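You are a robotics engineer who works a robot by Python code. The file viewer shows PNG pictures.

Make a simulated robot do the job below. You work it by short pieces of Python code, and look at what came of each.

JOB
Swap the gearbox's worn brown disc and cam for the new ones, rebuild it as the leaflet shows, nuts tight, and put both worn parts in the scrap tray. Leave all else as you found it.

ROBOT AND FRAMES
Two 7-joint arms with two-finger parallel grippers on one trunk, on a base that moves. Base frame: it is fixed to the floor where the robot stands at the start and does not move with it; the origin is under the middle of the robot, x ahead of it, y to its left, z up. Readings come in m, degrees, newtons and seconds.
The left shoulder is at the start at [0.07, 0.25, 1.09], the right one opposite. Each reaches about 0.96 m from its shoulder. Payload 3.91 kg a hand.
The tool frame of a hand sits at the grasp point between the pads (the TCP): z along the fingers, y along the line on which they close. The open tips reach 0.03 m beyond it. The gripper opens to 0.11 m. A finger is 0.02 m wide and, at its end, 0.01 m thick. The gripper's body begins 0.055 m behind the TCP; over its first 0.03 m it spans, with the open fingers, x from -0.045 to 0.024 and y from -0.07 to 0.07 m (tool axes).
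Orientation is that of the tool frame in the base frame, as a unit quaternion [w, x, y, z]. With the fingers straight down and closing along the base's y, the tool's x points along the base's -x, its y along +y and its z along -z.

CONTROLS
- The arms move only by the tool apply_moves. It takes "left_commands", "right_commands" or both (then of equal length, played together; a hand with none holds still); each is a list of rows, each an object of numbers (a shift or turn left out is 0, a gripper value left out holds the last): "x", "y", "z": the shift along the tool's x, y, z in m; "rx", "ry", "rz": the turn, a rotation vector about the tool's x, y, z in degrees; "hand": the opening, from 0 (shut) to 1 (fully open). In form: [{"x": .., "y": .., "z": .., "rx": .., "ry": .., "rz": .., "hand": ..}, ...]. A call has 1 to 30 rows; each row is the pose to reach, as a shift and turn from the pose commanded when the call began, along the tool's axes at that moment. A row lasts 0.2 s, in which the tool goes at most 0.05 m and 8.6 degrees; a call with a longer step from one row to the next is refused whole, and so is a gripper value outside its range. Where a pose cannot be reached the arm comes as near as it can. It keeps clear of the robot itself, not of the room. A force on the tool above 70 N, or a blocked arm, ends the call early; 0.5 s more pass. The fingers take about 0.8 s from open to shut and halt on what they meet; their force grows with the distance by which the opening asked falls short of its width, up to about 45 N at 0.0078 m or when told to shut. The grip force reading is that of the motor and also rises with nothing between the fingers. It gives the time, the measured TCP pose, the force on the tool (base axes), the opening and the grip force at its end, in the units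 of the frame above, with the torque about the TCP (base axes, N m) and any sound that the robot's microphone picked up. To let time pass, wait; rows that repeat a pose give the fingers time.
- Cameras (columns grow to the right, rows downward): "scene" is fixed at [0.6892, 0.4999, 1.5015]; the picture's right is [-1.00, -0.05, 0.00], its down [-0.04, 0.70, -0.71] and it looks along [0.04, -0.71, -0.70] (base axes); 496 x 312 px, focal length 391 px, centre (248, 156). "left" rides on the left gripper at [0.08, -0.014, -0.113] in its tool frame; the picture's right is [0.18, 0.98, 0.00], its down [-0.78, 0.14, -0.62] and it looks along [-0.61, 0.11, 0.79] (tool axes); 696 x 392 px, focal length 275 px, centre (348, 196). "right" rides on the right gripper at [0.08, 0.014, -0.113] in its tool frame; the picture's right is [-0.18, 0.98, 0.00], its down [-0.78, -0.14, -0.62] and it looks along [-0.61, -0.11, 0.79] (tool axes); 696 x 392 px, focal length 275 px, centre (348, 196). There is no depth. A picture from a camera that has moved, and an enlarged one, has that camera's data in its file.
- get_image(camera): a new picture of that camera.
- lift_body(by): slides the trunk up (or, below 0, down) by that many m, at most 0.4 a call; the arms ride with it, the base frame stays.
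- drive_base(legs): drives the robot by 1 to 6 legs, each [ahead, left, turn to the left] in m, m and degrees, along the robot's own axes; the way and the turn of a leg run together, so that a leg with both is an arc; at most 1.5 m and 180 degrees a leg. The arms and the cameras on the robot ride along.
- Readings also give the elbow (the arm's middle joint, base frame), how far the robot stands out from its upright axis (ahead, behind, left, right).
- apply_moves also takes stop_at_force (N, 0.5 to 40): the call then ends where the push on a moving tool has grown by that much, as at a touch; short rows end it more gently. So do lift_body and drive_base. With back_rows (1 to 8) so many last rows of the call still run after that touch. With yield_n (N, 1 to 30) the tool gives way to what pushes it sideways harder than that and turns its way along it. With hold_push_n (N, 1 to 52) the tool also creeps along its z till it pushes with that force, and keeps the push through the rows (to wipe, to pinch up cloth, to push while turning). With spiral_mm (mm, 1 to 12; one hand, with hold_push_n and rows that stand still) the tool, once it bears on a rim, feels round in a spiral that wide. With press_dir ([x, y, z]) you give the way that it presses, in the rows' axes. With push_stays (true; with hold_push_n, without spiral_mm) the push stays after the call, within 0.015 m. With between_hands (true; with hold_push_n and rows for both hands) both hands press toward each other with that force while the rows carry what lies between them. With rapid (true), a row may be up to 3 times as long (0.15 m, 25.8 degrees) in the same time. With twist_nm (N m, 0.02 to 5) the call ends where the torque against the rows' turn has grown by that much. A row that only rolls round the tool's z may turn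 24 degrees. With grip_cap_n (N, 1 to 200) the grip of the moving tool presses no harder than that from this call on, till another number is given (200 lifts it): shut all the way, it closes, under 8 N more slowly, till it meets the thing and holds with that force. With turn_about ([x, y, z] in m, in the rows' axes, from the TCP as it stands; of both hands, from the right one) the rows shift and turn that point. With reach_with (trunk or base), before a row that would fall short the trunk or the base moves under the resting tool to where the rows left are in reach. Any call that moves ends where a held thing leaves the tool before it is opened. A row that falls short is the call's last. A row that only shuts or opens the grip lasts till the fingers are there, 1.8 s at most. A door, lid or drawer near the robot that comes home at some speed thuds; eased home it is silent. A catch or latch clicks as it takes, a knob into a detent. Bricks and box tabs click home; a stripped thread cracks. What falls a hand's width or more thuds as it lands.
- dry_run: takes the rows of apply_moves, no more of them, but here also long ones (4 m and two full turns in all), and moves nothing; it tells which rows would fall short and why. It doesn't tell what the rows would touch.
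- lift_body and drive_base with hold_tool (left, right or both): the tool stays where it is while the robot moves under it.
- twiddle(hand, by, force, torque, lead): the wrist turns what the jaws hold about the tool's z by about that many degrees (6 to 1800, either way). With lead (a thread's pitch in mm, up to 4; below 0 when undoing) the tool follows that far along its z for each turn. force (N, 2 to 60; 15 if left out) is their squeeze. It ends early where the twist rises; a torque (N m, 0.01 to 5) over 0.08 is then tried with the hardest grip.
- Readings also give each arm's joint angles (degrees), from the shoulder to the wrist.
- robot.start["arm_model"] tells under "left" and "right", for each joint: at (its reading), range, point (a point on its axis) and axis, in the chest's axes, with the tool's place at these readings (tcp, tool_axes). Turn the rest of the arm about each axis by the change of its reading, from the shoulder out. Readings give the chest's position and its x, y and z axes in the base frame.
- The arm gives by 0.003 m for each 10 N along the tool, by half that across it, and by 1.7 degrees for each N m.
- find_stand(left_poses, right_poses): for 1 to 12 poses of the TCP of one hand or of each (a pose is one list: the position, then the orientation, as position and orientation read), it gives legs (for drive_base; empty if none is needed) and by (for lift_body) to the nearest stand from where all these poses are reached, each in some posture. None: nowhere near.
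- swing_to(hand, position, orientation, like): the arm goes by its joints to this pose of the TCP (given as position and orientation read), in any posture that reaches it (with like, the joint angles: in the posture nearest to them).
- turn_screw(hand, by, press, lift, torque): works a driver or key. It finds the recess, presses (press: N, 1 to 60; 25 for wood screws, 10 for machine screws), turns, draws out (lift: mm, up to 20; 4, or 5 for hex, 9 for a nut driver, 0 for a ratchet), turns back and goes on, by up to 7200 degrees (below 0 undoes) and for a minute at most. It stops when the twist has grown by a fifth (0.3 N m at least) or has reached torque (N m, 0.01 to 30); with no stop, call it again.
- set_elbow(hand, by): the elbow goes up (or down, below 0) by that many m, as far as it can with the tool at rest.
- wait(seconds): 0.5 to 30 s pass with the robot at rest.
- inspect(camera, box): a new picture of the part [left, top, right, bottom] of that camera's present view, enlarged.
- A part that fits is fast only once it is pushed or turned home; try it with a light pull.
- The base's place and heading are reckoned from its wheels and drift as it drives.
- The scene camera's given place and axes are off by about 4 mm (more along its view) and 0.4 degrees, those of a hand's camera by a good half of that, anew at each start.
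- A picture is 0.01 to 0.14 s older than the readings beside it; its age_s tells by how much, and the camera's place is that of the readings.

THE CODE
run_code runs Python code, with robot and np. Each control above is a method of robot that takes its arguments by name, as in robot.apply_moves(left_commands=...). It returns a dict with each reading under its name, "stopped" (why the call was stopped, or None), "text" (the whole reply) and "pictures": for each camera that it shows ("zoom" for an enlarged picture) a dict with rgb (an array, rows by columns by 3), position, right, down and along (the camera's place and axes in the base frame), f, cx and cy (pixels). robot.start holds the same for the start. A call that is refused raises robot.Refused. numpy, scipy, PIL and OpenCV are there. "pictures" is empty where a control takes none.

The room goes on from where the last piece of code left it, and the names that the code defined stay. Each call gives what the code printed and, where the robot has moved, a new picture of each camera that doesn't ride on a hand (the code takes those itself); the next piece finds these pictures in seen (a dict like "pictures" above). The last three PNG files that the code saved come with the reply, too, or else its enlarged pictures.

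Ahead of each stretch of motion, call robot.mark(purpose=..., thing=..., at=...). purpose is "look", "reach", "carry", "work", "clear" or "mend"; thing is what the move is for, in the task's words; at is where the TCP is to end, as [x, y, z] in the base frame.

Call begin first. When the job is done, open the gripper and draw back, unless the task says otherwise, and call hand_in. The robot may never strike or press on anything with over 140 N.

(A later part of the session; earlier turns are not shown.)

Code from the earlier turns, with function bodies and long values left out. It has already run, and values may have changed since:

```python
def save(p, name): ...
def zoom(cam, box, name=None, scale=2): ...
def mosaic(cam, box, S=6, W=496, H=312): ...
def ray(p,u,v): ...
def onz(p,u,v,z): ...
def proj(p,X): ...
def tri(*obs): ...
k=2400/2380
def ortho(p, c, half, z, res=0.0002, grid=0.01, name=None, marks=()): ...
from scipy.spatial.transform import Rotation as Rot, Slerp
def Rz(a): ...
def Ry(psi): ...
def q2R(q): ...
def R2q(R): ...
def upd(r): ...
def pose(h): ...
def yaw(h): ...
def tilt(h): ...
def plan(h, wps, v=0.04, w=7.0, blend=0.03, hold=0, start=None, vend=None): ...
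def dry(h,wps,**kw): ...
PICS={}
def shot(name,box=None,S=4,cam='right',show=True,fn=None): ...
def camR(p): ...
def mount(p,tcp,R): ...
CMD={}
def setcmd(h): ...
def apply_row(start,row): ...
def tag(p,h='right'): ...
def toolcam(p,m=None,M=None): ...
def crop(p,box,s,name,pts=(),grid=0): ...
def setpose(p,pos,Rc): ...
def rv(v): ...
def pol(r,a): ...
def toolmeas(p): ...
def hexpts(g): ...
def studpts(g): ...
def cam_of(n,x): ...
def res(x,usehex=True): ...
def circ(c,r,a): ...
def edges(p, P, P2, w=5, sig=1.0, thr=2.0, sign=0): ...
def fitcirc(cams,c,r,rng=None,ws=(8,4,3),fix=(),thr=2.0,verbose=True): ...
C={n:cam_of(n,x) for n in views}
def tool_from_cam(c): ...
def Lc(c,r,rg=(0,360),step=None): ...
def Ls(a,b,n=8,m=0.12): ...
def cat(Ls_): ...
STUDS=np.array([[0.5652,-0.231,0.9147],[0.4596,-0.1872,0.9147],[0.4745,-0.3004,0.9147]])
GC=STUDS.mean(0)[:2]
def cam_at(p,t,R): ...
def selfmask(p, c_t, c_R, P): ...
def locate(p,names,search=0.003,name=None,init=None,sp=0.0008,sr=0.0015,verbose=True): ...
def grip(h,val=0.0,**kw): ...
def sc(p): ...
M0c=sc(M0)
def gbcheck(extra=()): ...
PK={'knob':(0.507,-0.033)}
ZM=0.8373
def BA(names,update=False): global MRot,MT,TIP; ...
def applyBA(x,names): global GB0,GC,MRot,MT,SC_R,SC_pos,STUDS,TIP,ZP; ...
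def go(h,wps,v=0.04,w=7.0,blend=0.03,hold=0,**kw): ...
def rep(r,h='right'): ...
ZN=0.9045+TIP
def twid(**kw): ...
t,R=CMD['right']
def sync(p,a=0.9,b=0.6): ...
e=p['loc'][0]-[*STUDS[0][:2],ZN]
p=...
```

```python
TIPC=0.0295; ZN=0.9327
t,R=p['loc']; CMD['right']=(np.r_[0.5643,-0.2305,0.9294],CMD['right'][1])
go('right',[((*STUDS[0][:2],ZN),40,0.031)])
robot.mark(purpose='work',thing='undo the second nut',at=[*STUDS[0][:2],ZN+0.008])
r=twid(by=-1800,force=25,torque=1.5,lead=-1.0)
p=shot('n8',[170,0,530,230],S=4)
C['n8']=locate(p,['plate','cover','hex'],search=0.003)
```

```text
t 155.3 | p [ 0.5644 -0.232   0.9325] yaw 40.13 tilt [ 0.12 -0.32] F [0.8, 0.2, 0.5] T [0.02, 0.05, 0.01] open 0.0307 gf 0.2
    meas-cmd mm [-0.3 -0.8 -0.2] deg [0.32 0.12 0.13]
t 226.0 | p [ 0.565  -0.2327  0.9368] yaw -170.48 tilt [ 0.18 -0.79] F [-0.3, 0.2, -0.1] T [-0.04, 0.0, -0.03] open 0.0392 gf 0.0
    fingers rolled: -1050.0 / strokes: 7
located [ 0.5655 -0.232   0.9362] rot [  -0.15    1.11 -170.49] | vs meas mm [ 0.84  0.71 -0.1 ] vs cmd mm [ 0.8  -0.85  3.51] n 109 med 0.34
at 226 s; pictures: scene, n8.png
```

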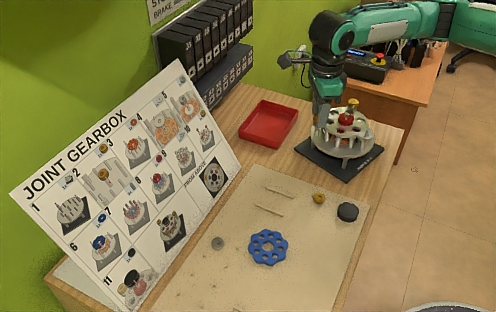

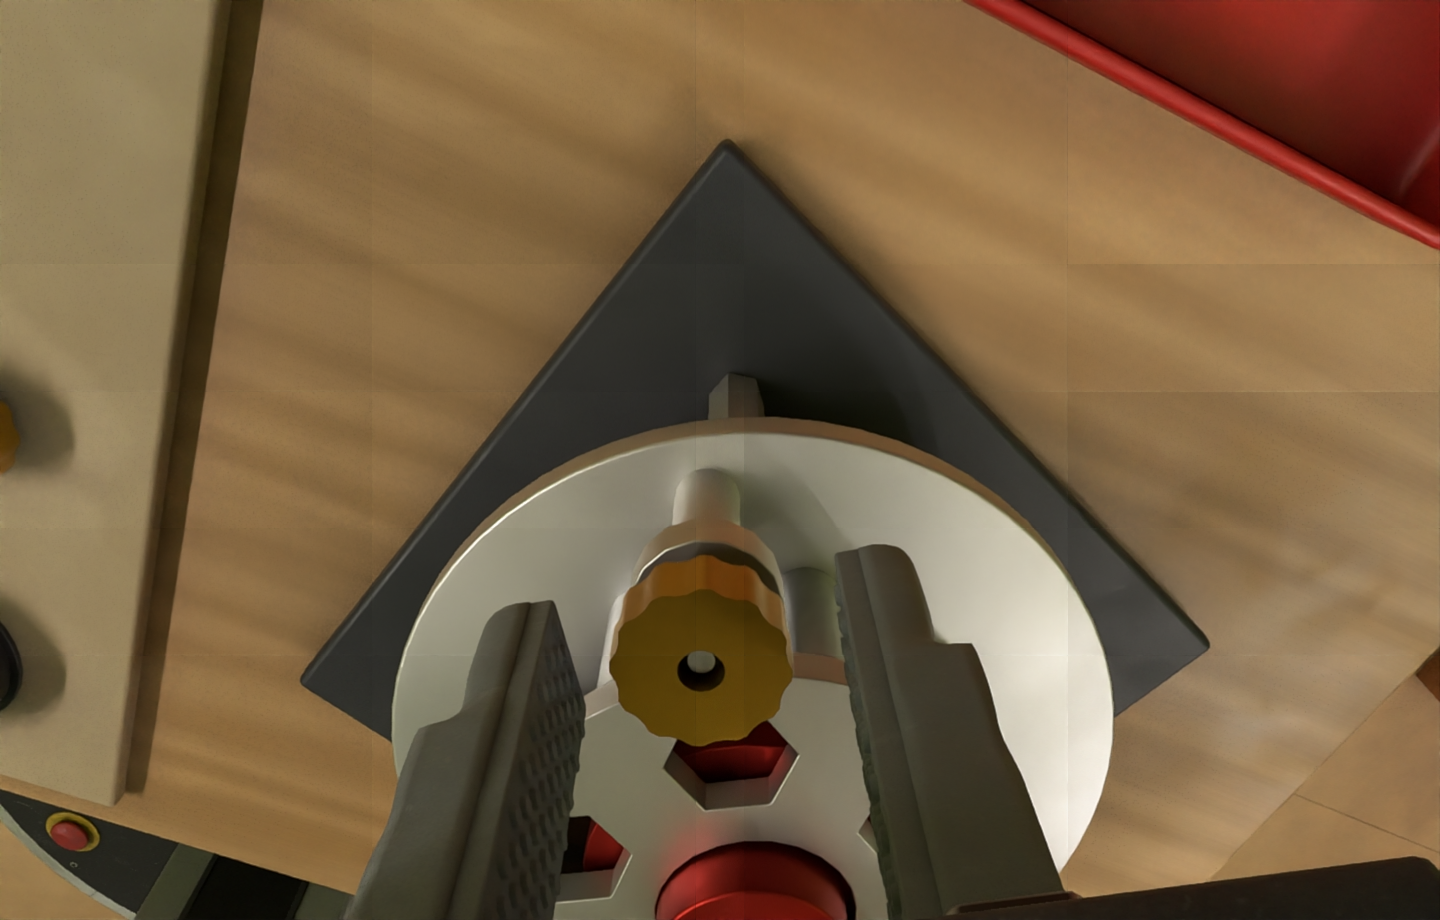

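```python
r=twid(by=-900,force=20,torque=1.0,lead=-1.0)
p=shot('n9',[170,0,530,230],S=4)
C['n9']=locate(p,['plate','cover','hex'],search=0.003)
```

```text
t 281.0 | p [ 0.565  -0.2335  0.9442] yaw -170.48 tilt [ 0.51 -0.65] F [0.9, 0.7, -0.5] T [0.0, -0.03, -0.01] open 0.0236 gf 17.8
    fingers rolled: -720.0 / strokes: 5 / stopped: it has come off its thread and is still held
located [ 0.5651 -0.2325  0.9449] rot [  -0.65    1.06 -170.49] | vs meas mm [0.62 0.7  0.26] vs cmd mm [ 0.39 -1.33 12.25] n 119 med 0.26
at 281 s; pictures: scene, n9.png
```

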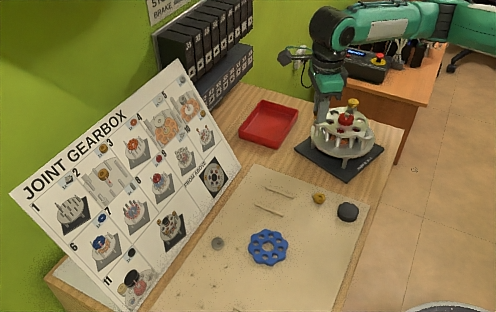

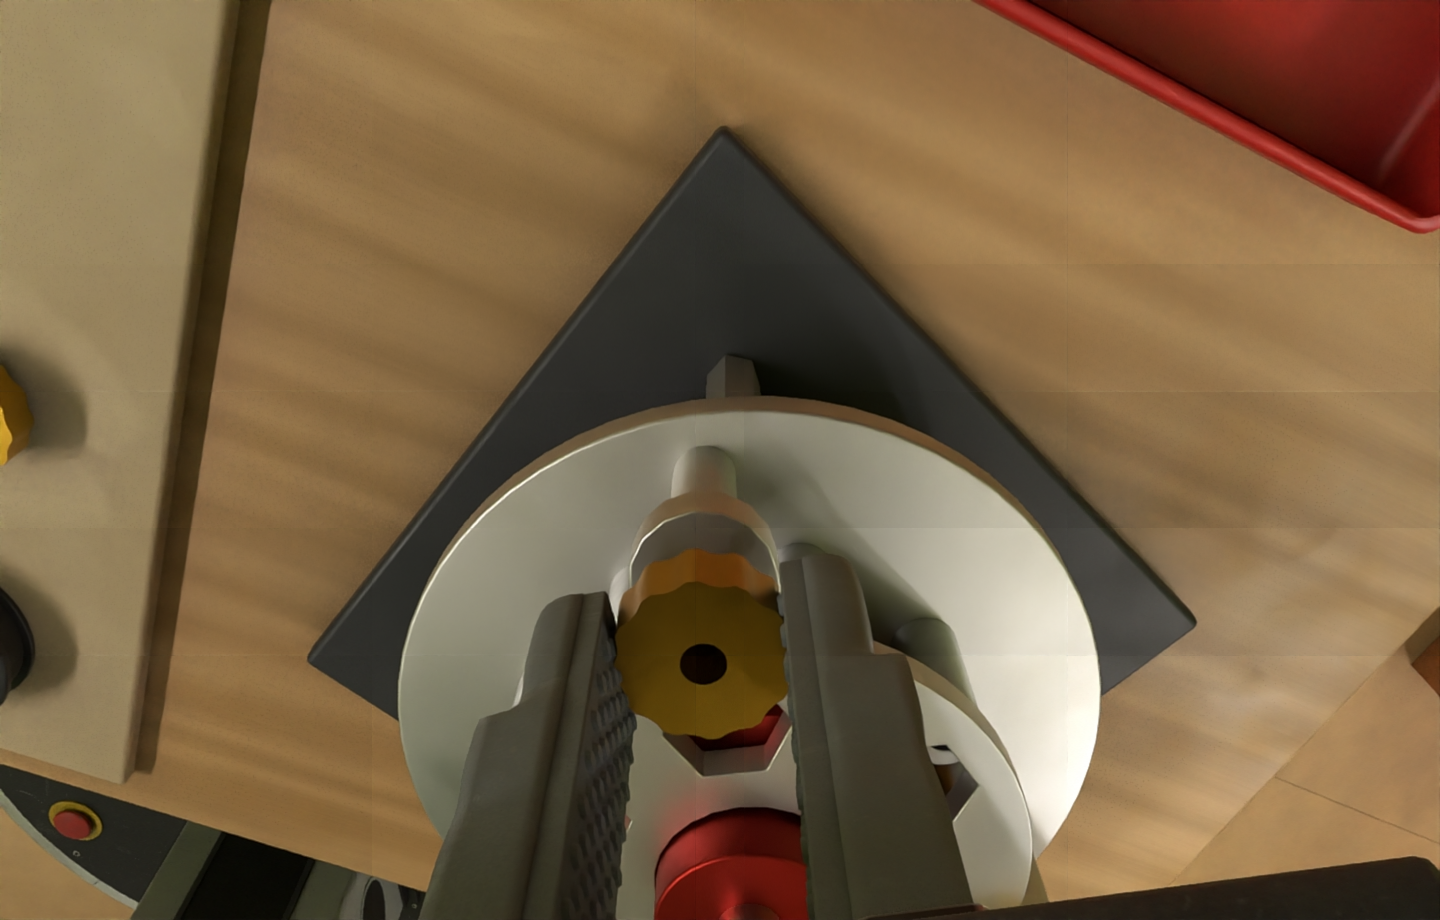

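```python
CMD['right']=PICS['n9']['loc']; t,R=CMD['right']
PK['n2']=(0.565,-0.023)
robot.mark(purpose='carry',thing='second nut, to the mat',at=[*PK['n2'],ZM])
go('right',[((t[0],t[1],0.968),189),((0.565,-0.13,0.975),140),((*PK['n2'],0.92),90),((*PK['n2'],0.850),90)],blend=0.02,w=8)
r=go('right',[((*PK['n2'],0.834),90)],v=0.002,stop_at_force=3)
p=shot('m2b',[230,60,470,230],S=4)
if r['stopped']:
    robot.mark(purpose='clear',thing='second nut',at=[*PK['n2'],0.87])
    grip('right',0.036)
    robot.mark(purpose='reach',thing='third nut',at=[*STUDS[2][:2],ZN])
    go('right',[((*PK['n2'],0.90),90,0.036),((0.55,-0.11,0.985),60,0.036),((*STUDS[2][:2],0.985),0,0.036),((*STUDS[2][:2],0.95),0,0.036)],blend=0.03)
    p=shot('n10',[170,0,630,262],S=4)
    C['n10']=locate(p,['plate','cover','hex','nut2'],search=0.004)
```

```text
t 285.3 | p [ 0.5633 -0.0236  0.851 ] yaw 89.84 tilt [-0.32  0.16] F [-0.4, 0.2, -1.2] T [0.0, 0.0, 0.01] open 0.023 gf 42.9
    meas-cmd mm [-1.7 -0.6  1. ] deg [-0.16 -0.32 -0.16]
t 287.4 | p [ 0.5652 -0.0239  0.842 ] yaw 89.84 tilt [-0.32  0.16] F [-0.1, 0.6, -0.1] T [0.01, -0.01, 0.0] open 0.023 gf 43.4
    stopped in row 8 (right hand): the force on the tool changed by as much as was asked; the commanded pose now lies on the row's line, as far along as the tool got
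    meas-cmd mm [ 0.2 -0.9  8. ] deg [-0.16 -0.32 -0.16]
    (cmd z reset)
t 287.9 | p [ 0.5651 -0.0237  0.8422] yaw 89.84 tilt [-0.24  0.24] F [-0.1, 0.0, 0.6] T [-0.03, 0.02, 0.01] open 0.036 gf 0.1
t 292.5 | p [ 0.4738 -0.3019  0.9487] yaw 0.11 tilt [-0.23 -0.  ] F [-0.4, 0.2, -0.6] T [0.02, 0.0, 0.0] open 0.036 gf 0.1
    meas-cmd mm [-0.3 -1.6 -1.3] deg [-0.   -0.23  0.11]
located [ 0.4732 -0.3024  0.9494] rot [-0.02 -0.13  0.15] | vs meas mm [-0.28 -0.13  0.23] vs cmd mm [-0.83 -2.01 -0.57] n 347 med 0.52
at 292 s; pictures: scene, m2b.png, n10.png
```

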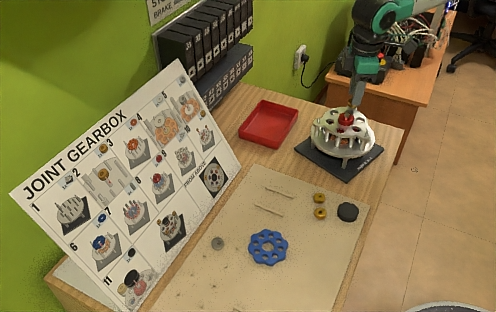

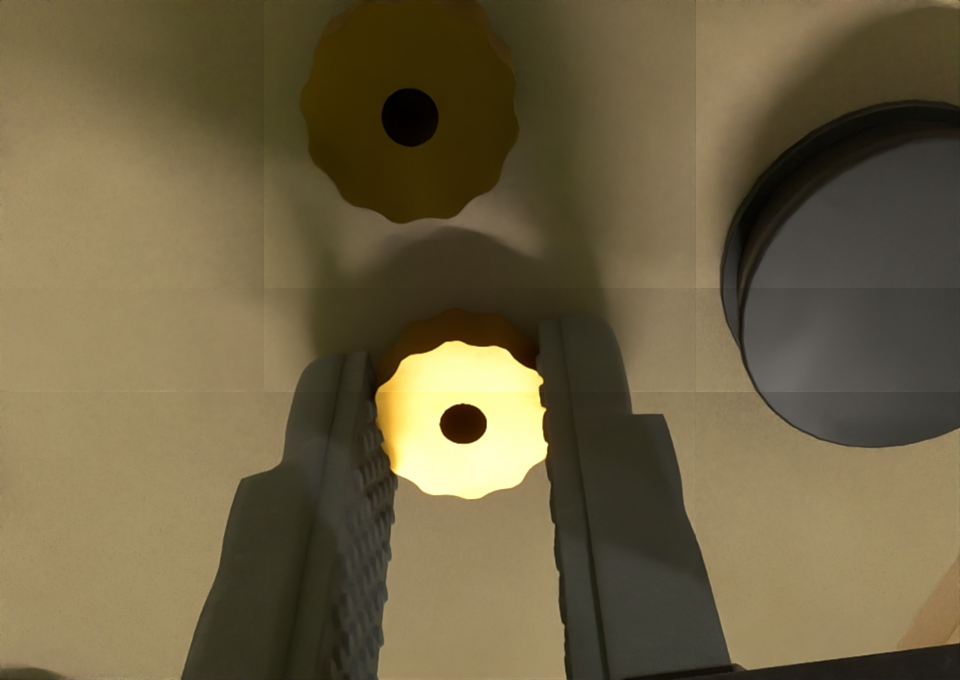

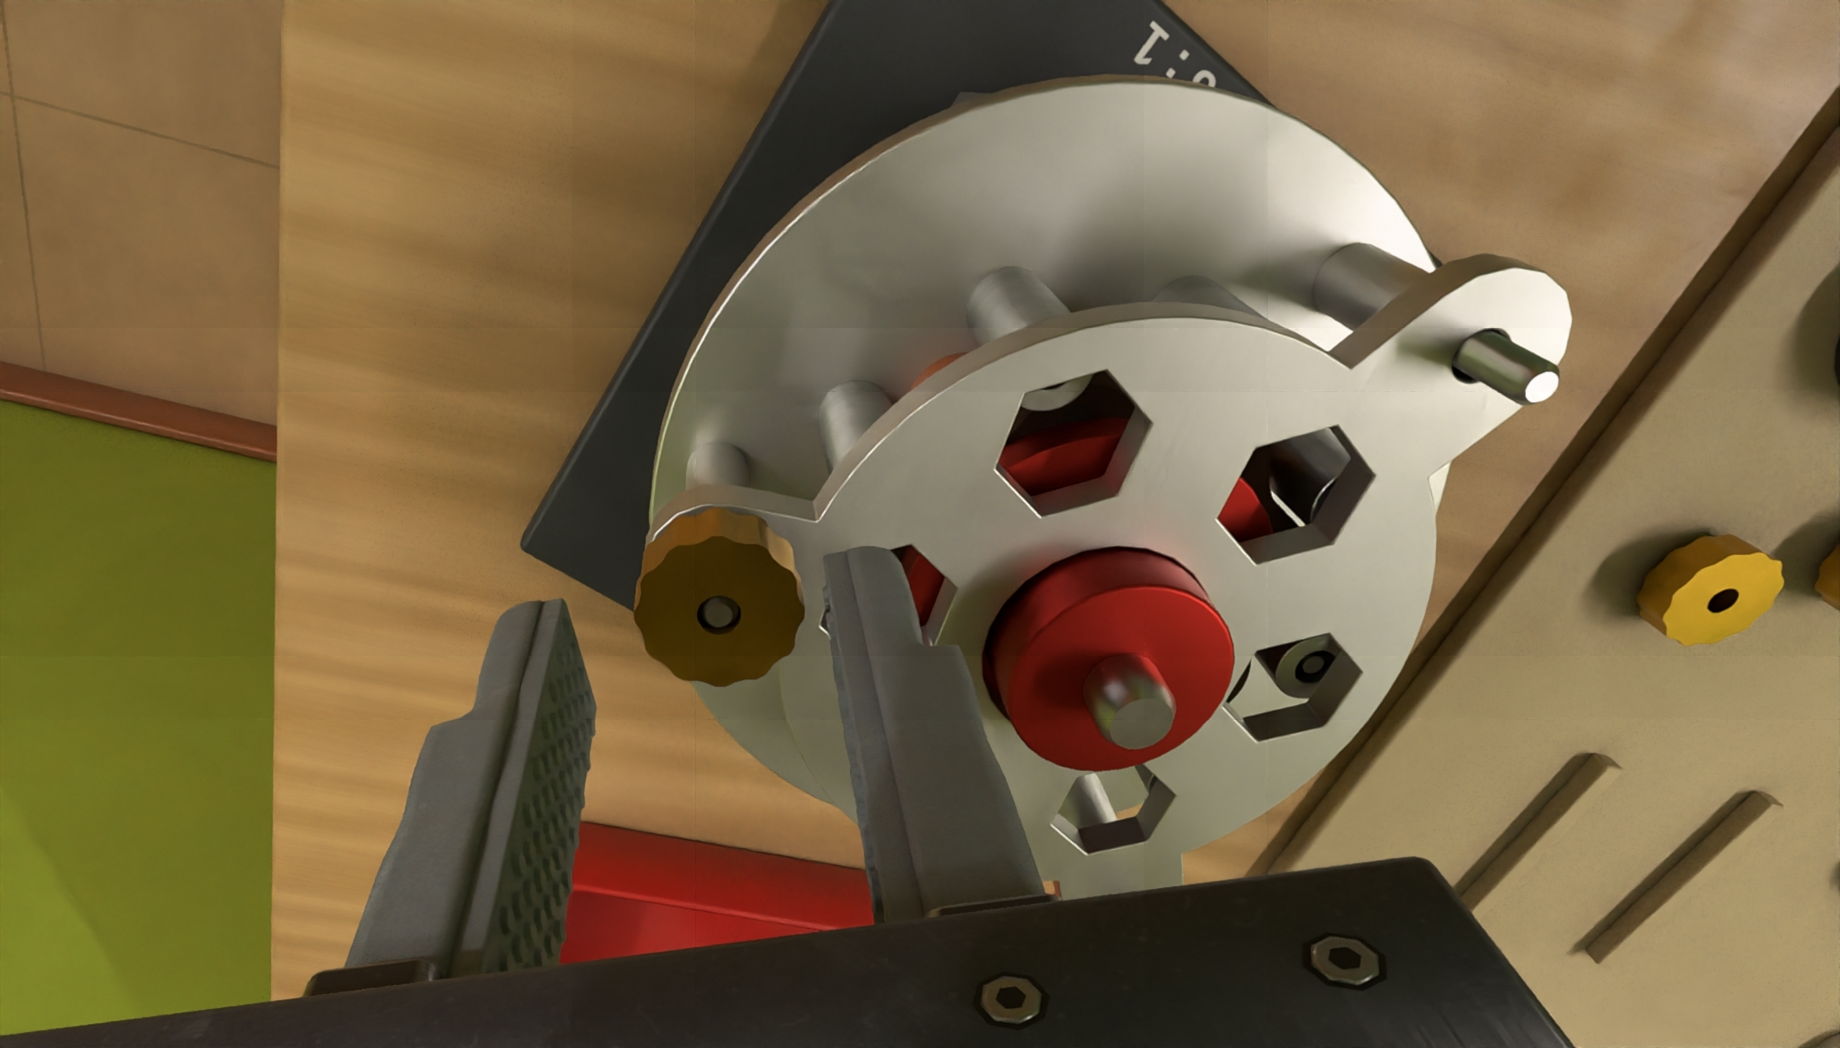

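```python
sync(p,0.85,0.5)
go('right',[((*STUDS[2][:2],0.942),0,0.035),((*STUDS[2][:2],ZN),0,0.033)],v=0.02)
p=shot('n11',[290,0,630,230],S=4)
C['n11']=locate(p,['plate','cover','hex','nut2'],search=0.002)
e=p['loc'][0]-[*STUDS[2][:2],ZN]
if np.abs(e[:2]).max()<0.001 and abs(e[2])<0.0015:
    robot.mark(purpose='work',thing='undo the third nut',at=[*STUDS[2][:2],ZN+0.008])
    r=twid(by=-1800,force=25,torque=1.5,lead=-1.0)
    if not r['stopped']: r=twid(by=-1000,force=20,torque=1.0,lead=-1.0)
    p=shot('n12',[170,0,530,230],S=4)
    C['n12']=locate(p,['plate','cover','hex'],search=0.003)
```

```text
t 293.5 | p [ 0.4738 -0.2988  0.9323] yaw 0.11 tilt [-0.11 -0.  ] F [-0.4, -0.1, 0.2] T [-0.02, 0.03, -0.02] open 0.0331 gf 0.0
    meas-cmd mm [-0.3  1.5 -0.4] deg [ 0.   -0.11  0.11]
located [ 0.4743 -0.2976  0.9328] rot [ 0.02 -0.05  0.15] | vs meas mm [-0.14  0.92  0.15] vs cmd mm [0.19 2.72 0.1 ] n 307 med 0.52
at 294 s; pictures: scene, n11.png
```

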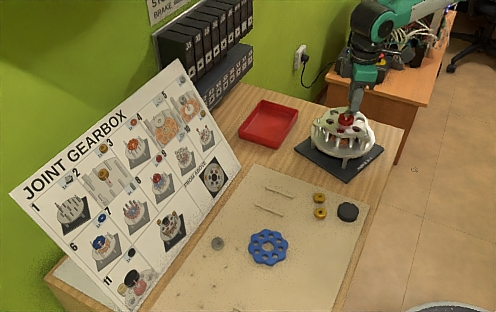

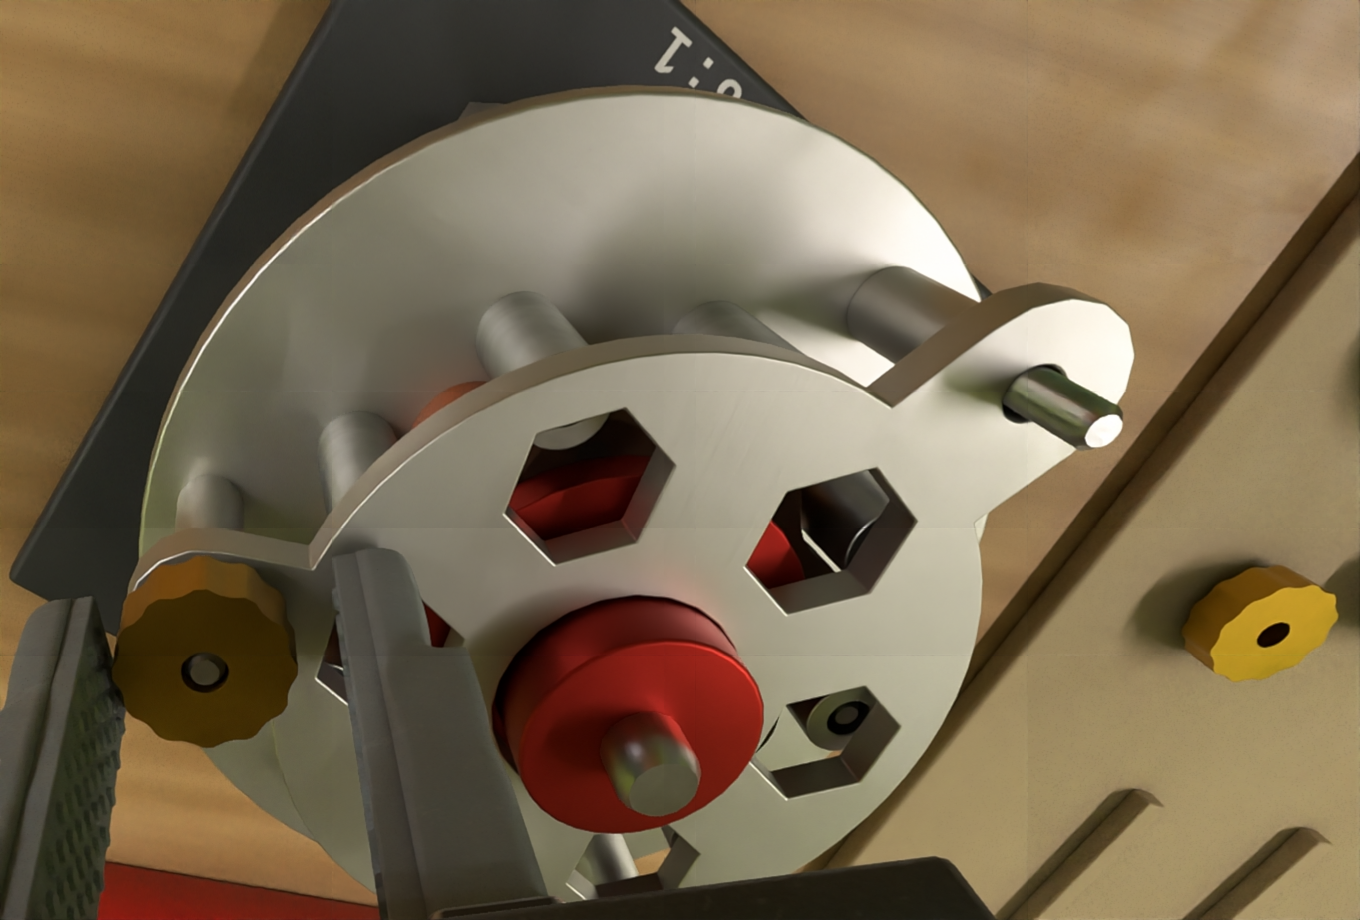

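```python
sync(p,0.7,0.5)
go('right',[((*STUDS[2][:2],ZN),0,0.033)])
p=shot('n11',[290,0,630,230],S=4)
C['n11']=locate(p,['plate','cover','hex','nut2'],search=0.002)
e=p['loc'][0]-[*STUDS[2][:2],ZN]
if np.abs(e[:2]).max()<0.001 and abs(e[2])<0.0015:
    robot.mark(purpose='work',thing='undo the third nut',at=[*STUDS[2][:2],ZN+0.008])
    r=twid(by=-1800,force=25,torque=1.5,lead=-1.0)
    if not r['stopped']: r=twid(by=-1000,force=20,torque=1.0,lead=-1.0)
    p=shot('n12',[170,0,530,230],S=4)
    C['n12']=locate(p,['plate','cover','hex'],search=0.003)
```

```text
t 293.9 | p [ 0.4749 -0.3007  0.9318] yaw 0.11 tilt [-0.11 -0.  ] F [0.8, 0.2, 0.1] T [-0.02, -0.02, -0.02] open 0.0331 gf 0.1
    meas-cmd mm [ 0.8 -0.4 -0.9] deg [ 0.   -0.11  0.11]
located [ 0.4742 -0.2989  0.9327] rot [ 0.02 -0.07  0.16] | vs meas mm [-0.47  1.71  0.78] vs cmd mm [0.12 1.47 0.05] n 298 med 0.51
at 294 s; pictures: scene, n11.png
```

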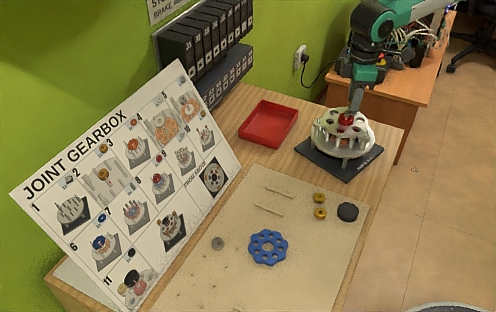

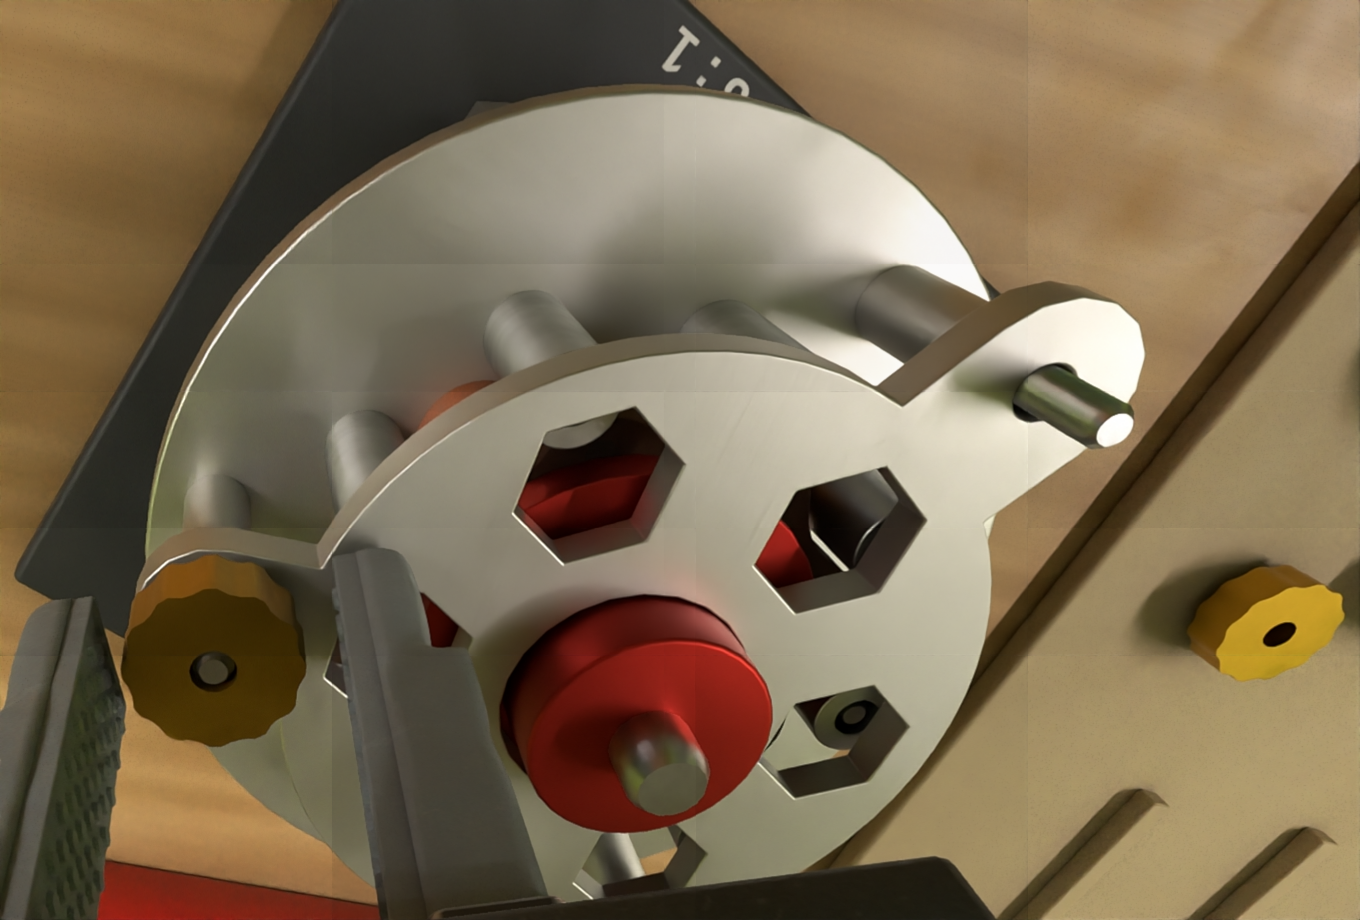

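```python
sync(p,1.0,0.5)
go('right',[((*STUDS[2][:2],ZN),0,0.033)])
p=shot('n11',[290,0,630,230],S=4,show=False)
C['n11']=locate(p,['plate','cover','hex','nut2'],search=0.002)
e=p['loc'][0]-[*STUDS[2][:2],ZN]
if np.abs(e[:2]).max()<0.0012 and abs(e[2])<0.0015:
    robot.mark(purpose='work',thing='undo the third nut',at=[*STUDS[2][:2],ZN+0.008])
    r=twid(by=-1800,force=25,torque=1.5,lead=-1.0)
    if not r['stopped']: r=twid(by=-1000,force=20,torque=1.0,lead=-1.0)
    p=shot('n12',[170,0,530,230],S=4)
    C['n12']=locate(p,['plate','cover','hex'],search=0.003)
```

```text
t 294.6 | p [ 0.4729 -0.3022  0.9351] yaw -0.23 tilt [0.   0.11] F [-0.6, 0.4, 0.3] T [0.02, 0.01, 0.02] open 0.0331 gf 0.1
    meas-cmd mm [-1.2 -1.9  2.4] deg [-0.11 -0.   -0.23]
located [ 0.4729 -0.3011  0.9341] rot [-0.22  0.02 -0.2 ] | vs meas mm [-1.13  0.86  0.03] vs cmd mm [-1.18 -0.74  1.4 ] n 299 med 0.57
t 365.4 | p [ 0.4739 -0.3005  0.9365] yaw 179.43 tilt [-0.12 -0.92] F [0.6, 0.4, -0.6] T [0.0, -0.01, 0.03] open 0.0391 gf 0.2
    fingers rolled: -1080.0 / strokes: 7
t 406.8 | p [ 0.474  -0.301   0.9436] yaw 179.66 tilt [-0.   -0.69] F [-0.1, 0.8, -0.2] T [0.04, 0.0, 0.02] open 0.0251 gf 17.6
    fingers rolled: -540.0 / strokes: 4 / stopped: it has come off its thread and is still held
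located [ 0.4749 -0.3006  0.943 ] rot [ -0.11  -0.95 179.71] | vs meas mm [ 0.59  0.52 -0.42] vs cmd mm [ 0.85 -0.23 10.31] n 263 med 0.52
at 407 s; pictures: scene, n12.png
```

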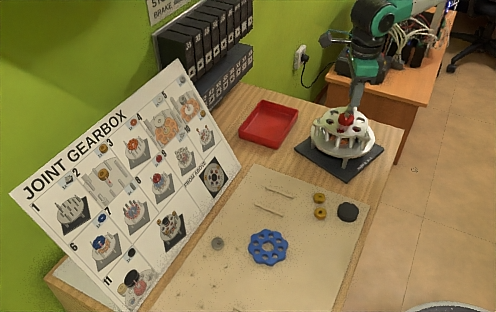

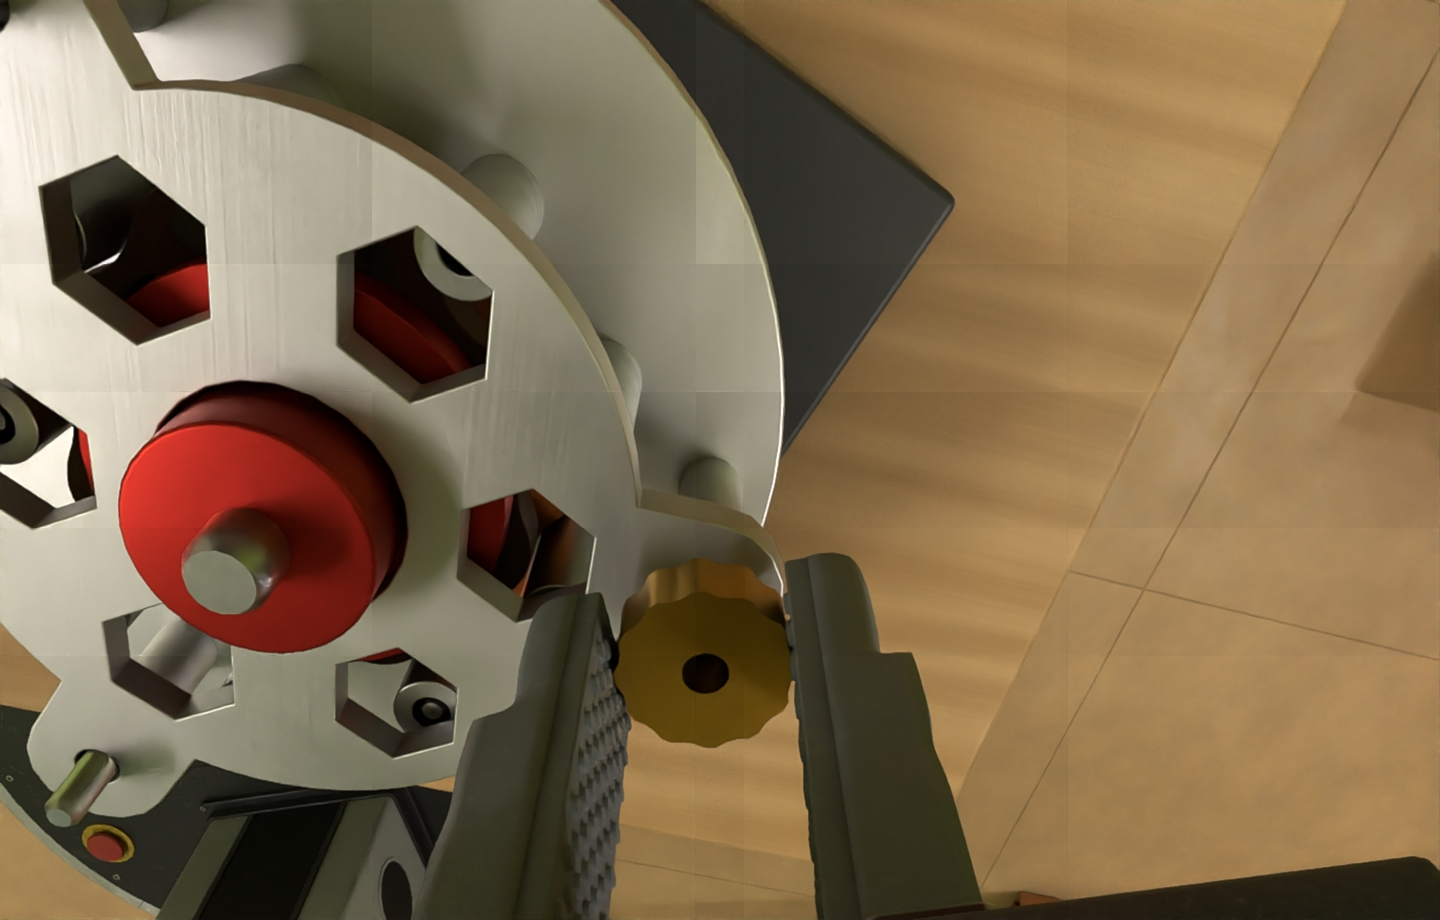

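```python
CMD['right']=PICS['n12']['loc']; t,R=CMD['right']
PK['n3']=(0.565,0.022)
robot.mark(purpose='carry',thing='third nut, to the mat',at=[*PK['n3'],ZM])
go('right',[((t[0],t[1],0.975),179),((0.54,-0.12,0.98),130),((*PK['n3'],0.92),90),((*PK['n3'],0.848),90)],blend=0.02,w=8)
r=go('right',[((*PK['n3'],0.834),90)],v=0.002,stop_at_force=3)
p=shot('m3b',[230,60,470,230],S=4,show=False)
if r['stopped']:
    robot.mark(purpose='clear',thing='third nut',at=[*PK['n3'],0.87])
    grip('right',0.036)
    robot.mark(purpose='reach',thing='cover',at=[*GC,0.9205])
    go('right',[((*PK['n3'],0.90),90,0.036),((0.54,-0.08,0.98),50,0.08),((*GC,0.975),7.5,0.11),((*GC,0.938),7.5,0.11)],blend=0.03)
    p=shot('c1',[130,0,590,262],S=4)
    C['c1']=locate(p,['plate','cover','hex'],search=0.004)
```

```text
t 410.9 | p [0.563  0.0213 0.8463] yaw 89.84 tilt [-0.08  0.08] F [-1.0, 0.1, -0.3] T [0.0, 0.01, -0.02] open 0.0244 gf 43.5
    meas-cmd mm [-2.  -0.7 -1.7] deg [-0.08 -0.08 -0.16]
t 412.6 | p [0.5635 0.0213 0.8429] yaw 89.84 tilt [0.08 0.08] F [0.0, -0.3, -0.6] T [-0.02, 0.01, 0.03] open 0.0244 gf 43.7
    stopped in row 6 (right hand): the force on the tool changed by as much as was asked; the commanded pose now lies on the row's line, as far along as the tool got
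    meas-cmd mm [-1.5 -0.7  8.9] deg [-0.08  0.08 -0.16]
    (cmd z reset)
t 413.2 | p [0.5617 0.022  0.8423] yaw 89.92 tilt [-0.24  0.08] F [1.3, -0.4, -0.1] T [0.01, -0.04, 0.0] open 0.0357 gf 0.0
t 417.1 | p [ 0.5004 -0.2422  0.935 ] yaw 7.80 tilt [ 0.24 -0.1 ] F [0.4, 0.1, 0.2] T [-0.01, -0.01, 0.02] open 0.1096 gf 0.0
    meas-cmd mm [ 1.  -2.6 -3. ] deg [0.1  0.24 0.3 ]
located [ 0.4997 -0.241   0.9358] rot [0.02 0.25 7.75] | vs meas mm [-0.9   1.33  0.16] vs cmd mm [ 0.37 -1.4  -2.17] n 373 med 0.49
at 417 s; pictures: scene, c1.png
```

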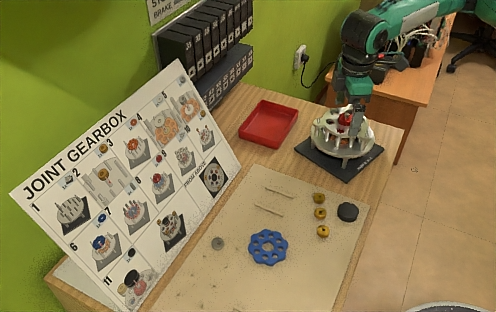

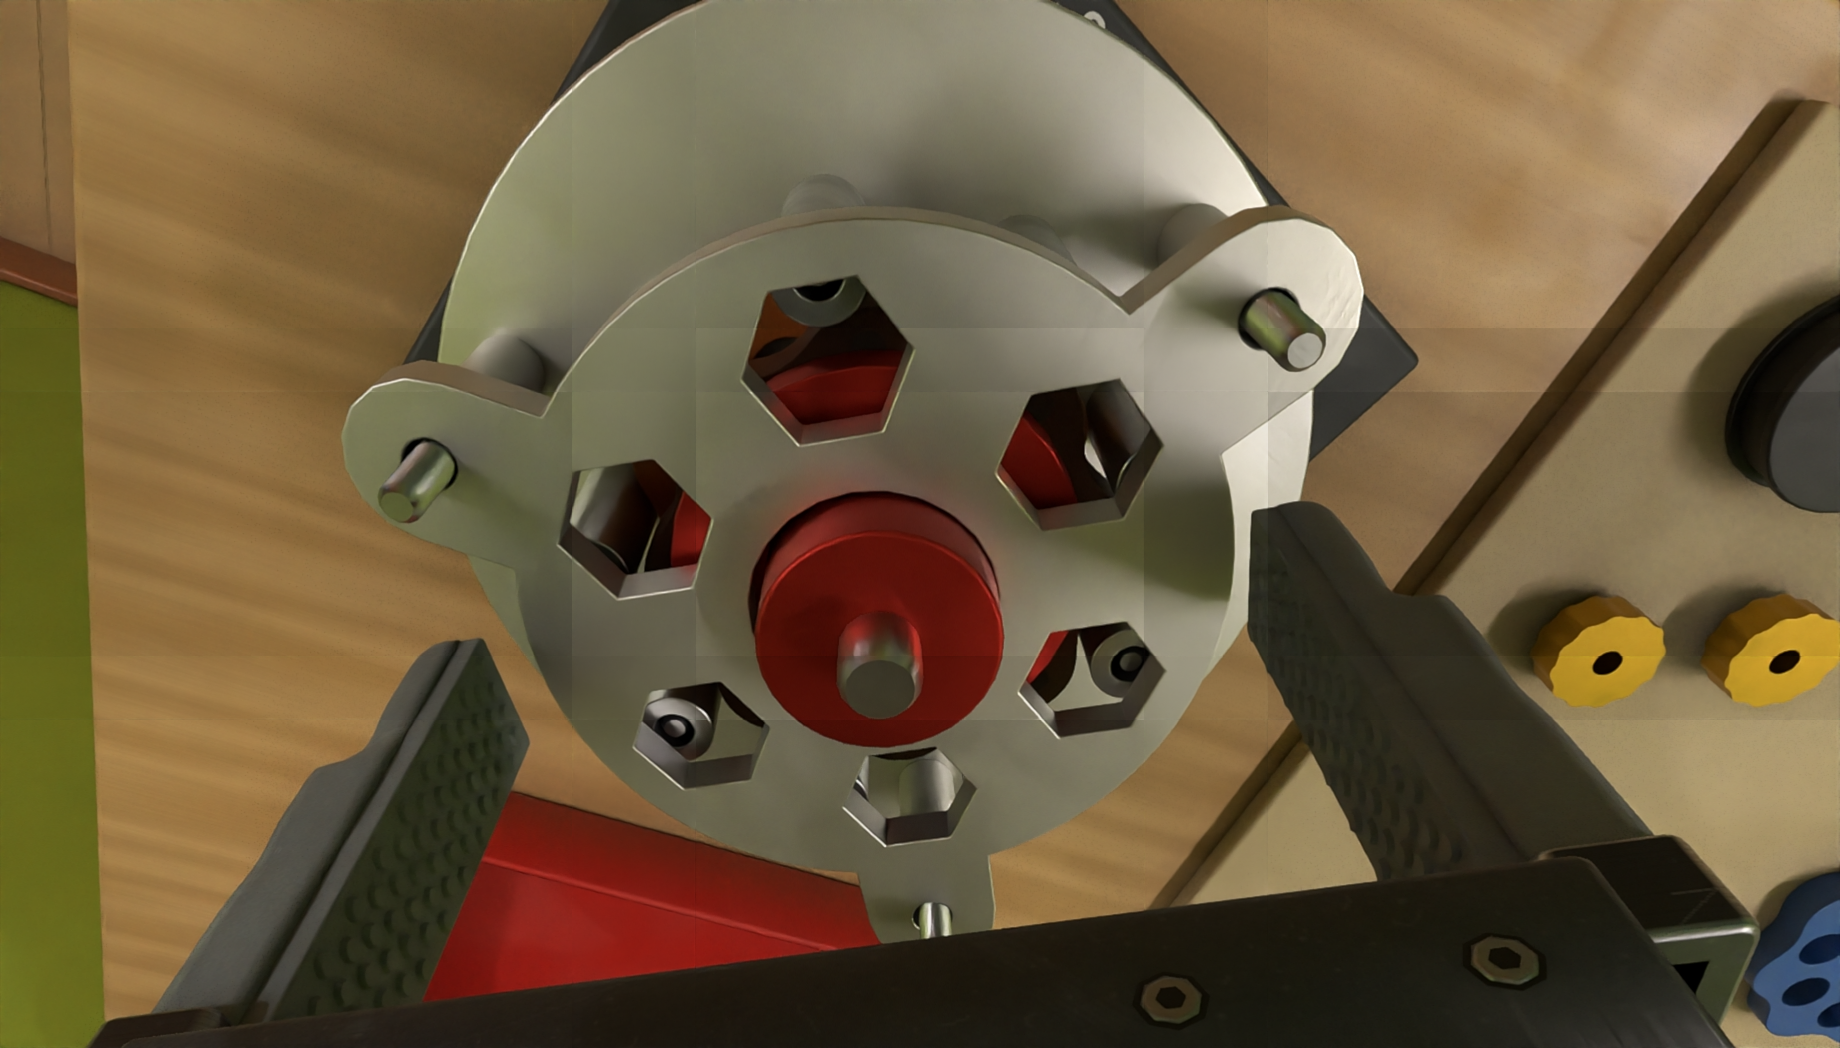

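```python
gbcheck()
fitcirc([C['c1']],(*GC,0.9009),0.0538,fix='z',rng=[(25,110,145,230,265,350)])
t,R=p['loc']; t0,R_=CMD['right']
sync(p,0.65,0.6); CMD['right'][0][2]=t[2]
go('right',[((*GC,0.9325),7.5,0.11)],v=0.003)
p=shot('c2',[200,0,520,230],S=4,show=False)
C['c2']=locate(p,['plate','cover','hex'],search=0.002,name='a.png')
```

```text
gearbox shift by scene cam, mm [-0.13 -0.17]
circle [ 0.4994 -0.2396  0.9009  0.0537] n 81 med px 0.33
t 417.9 | p [ 0.4984 -0.2405  0.9331] yaw 7.34 tilt [-0.23 -0.01] F [0.5, 0.0, 0.2] T [0.0, 0.02, 0.0] open 0.1096 gf 0.0
    meas-cmd mm [-1.  -0.9  0.6] deg [ 0.01 -0.23 -0.16]
located [ 0.4987 -0.2395  0.9337] rot [-0.03 -0.25  7.29] | vs meas mm [0.56 0.86 1.14] vs cmd mm [-0.7   0.14  1.23] n 372 med 0.48
at 418 s; pictures: scene, a.png
```

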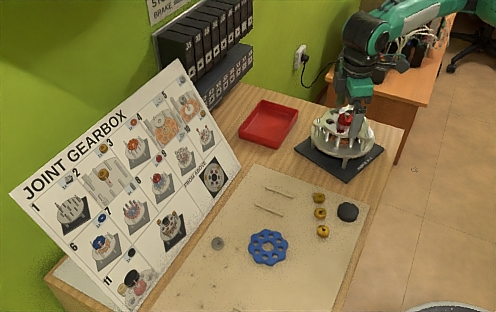

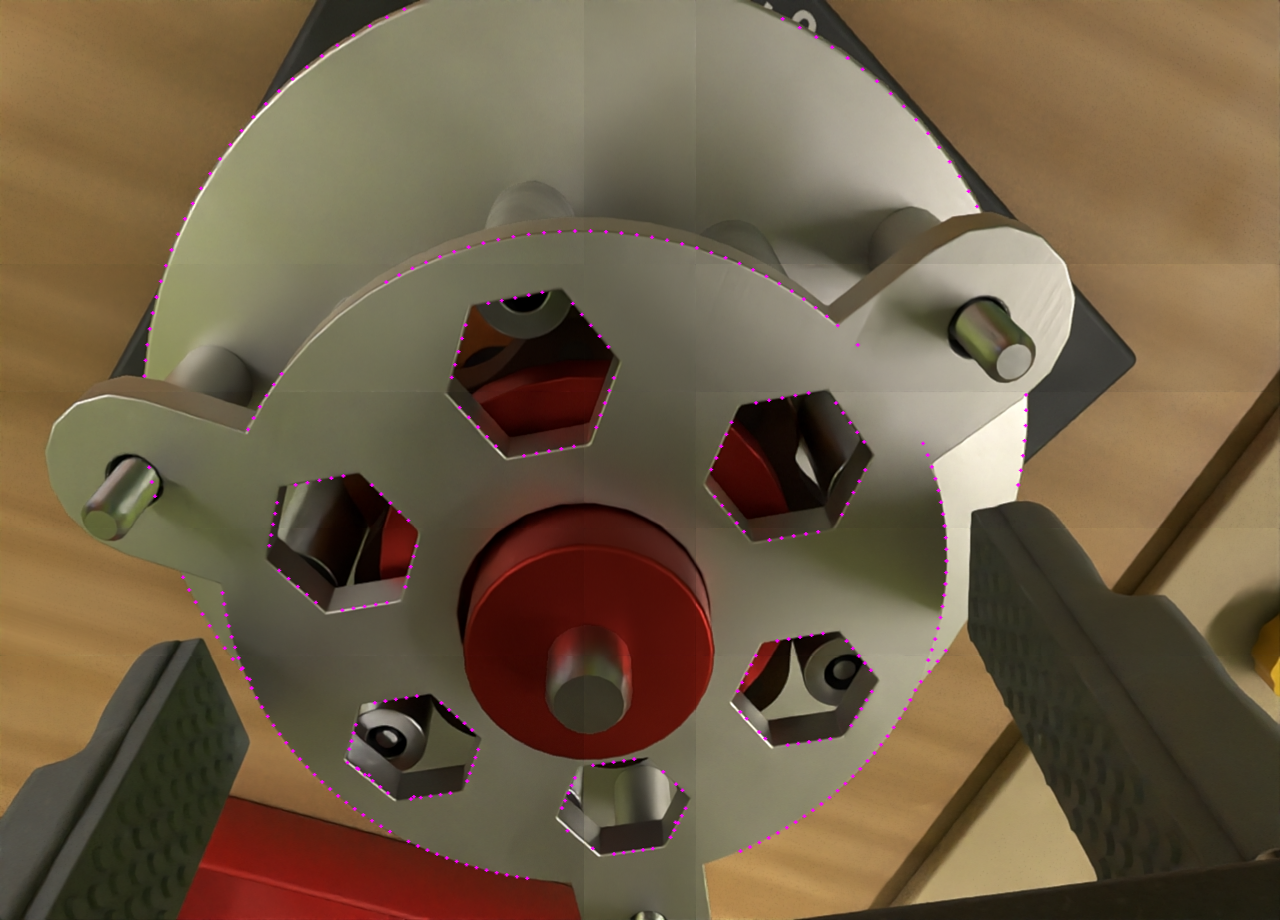

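```python
CMD['right'][0][2]+=0.0007
r=go('right',[((*GC,0.9205),7.5)],v=0.003,stop_at_force=4)
if not r['stopped']:
    grip('right',0)
p=shot('c3',[200,0,520,230],S=4)
C['c3']=locate(p,['plate','cover','hex'],search=0.002)
```

```text
t 419.5 | p [ 0.4986 -0.2413  0.9211] yaw 7.34 tilt [-0.22 -0.13] F [-1.0, -1.2, -1.1] T [-0.02, 0.01, 0.03] open 0.1096 gf 0.0
    meas-cmd mm [-0.8 -1.7  0.6] deg [ 0.13 -0.22 -0.16]
t 420.5 | p [ 0.4983 -0.2412  0.921 ] yaw 7.34 tilt [-0.22 -0.13] F [-0.7, 0.6, -0.3] T [-0.08, 0.06, -0.01] open 0.1067 gf 45.0
located [ 0.4979 -0.2397  0.9211] rot [ 0.08 -0.23  7.33] | vs meas mm [-0.74  1.64  0.08] vs cmd mm [-1.45 -0.15  0.56] n 294 med 0.44
at 421 s; pictures: scene, c3.png
```

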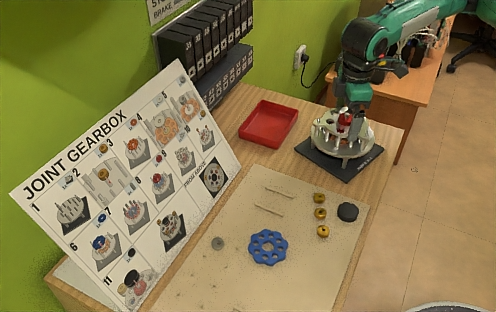

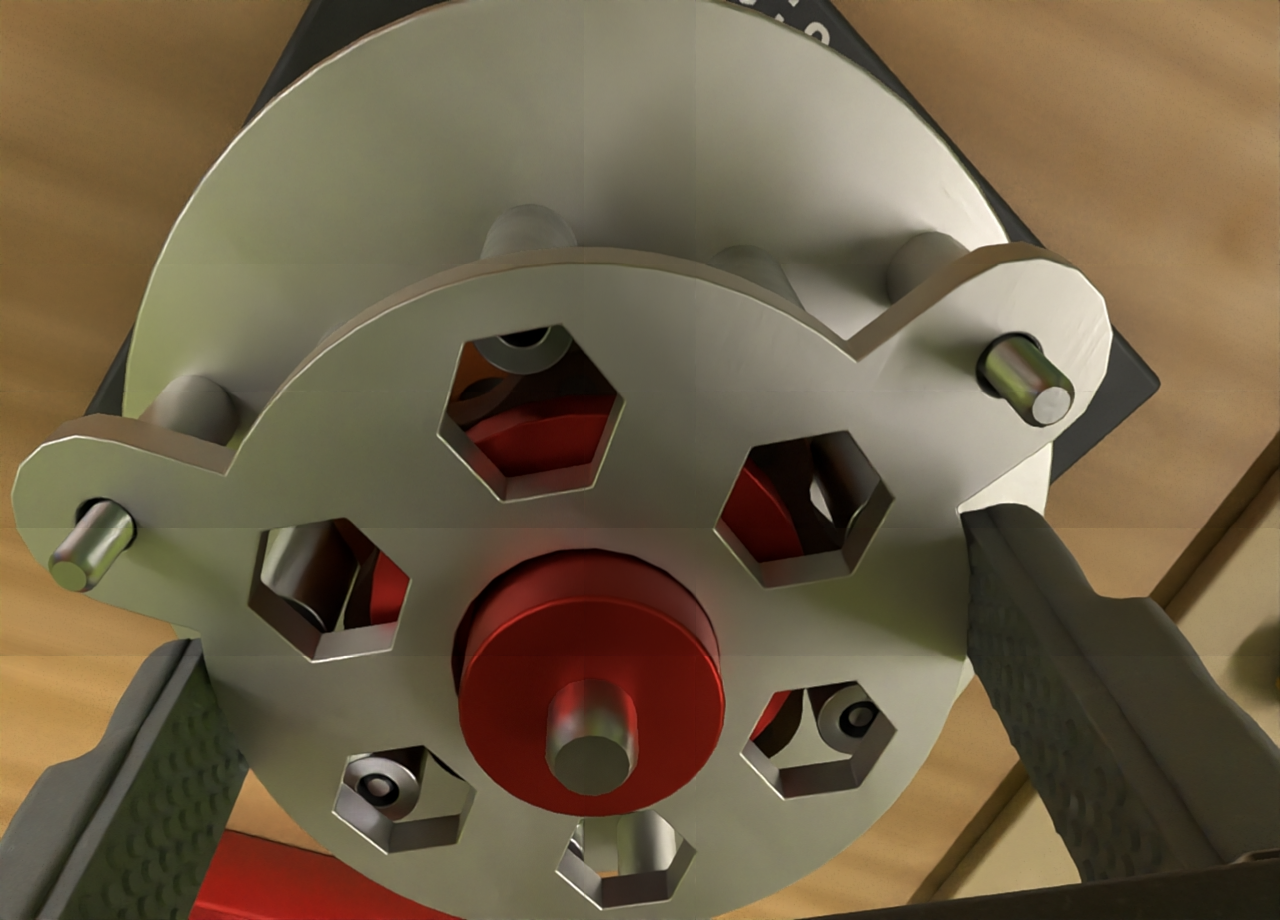

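```python
COVER_GRIP=p['loc']
robot.mark(purpose='carry',thing='cover, to the rails on the mat',at=[0.664,-0.058,0.84])
go('right',[((*GC,0.962),7.5)],v=0.006,stop_at_force=12)
p=shot('c4',[200,0,520,262],S=4)
Z=sc(zoom('scene',[300,95,390,160],'s.png'))
print(tri((M0c,1745*k,873*k),(C['c1'],0,0))[0]*0, [onz(M0c,u*k,v*k,0.815) for u,v in[(1745,873),(1582,812),(1686,978),(1516,916)]])
```

```text
t 423.6 | p [ 0.4962 -0.2408  0.9615] yaw 7.34 tilt [-0.22 -0.13] F [0.4, 0.7, -1.0] T [-0.02, 0.0, 0.02] open 0.1067 gf 45.1
    meas-cmd mm [-3.2 -1.2 -0.5] deg [ 0.13 -0.22 -0.16]
[ 0. -0. -0.] [array([ 0.6217, -0.0693,  0.815 ]), array([ 0.6839, -0.0965,  0.815 ]), array([ 0.6443, -0.0188,  0.815 ]), array([ 0.7072, -0.044 ,  0.815 ])]
at 424 s; pictures: scene, c4.png, s.png
```

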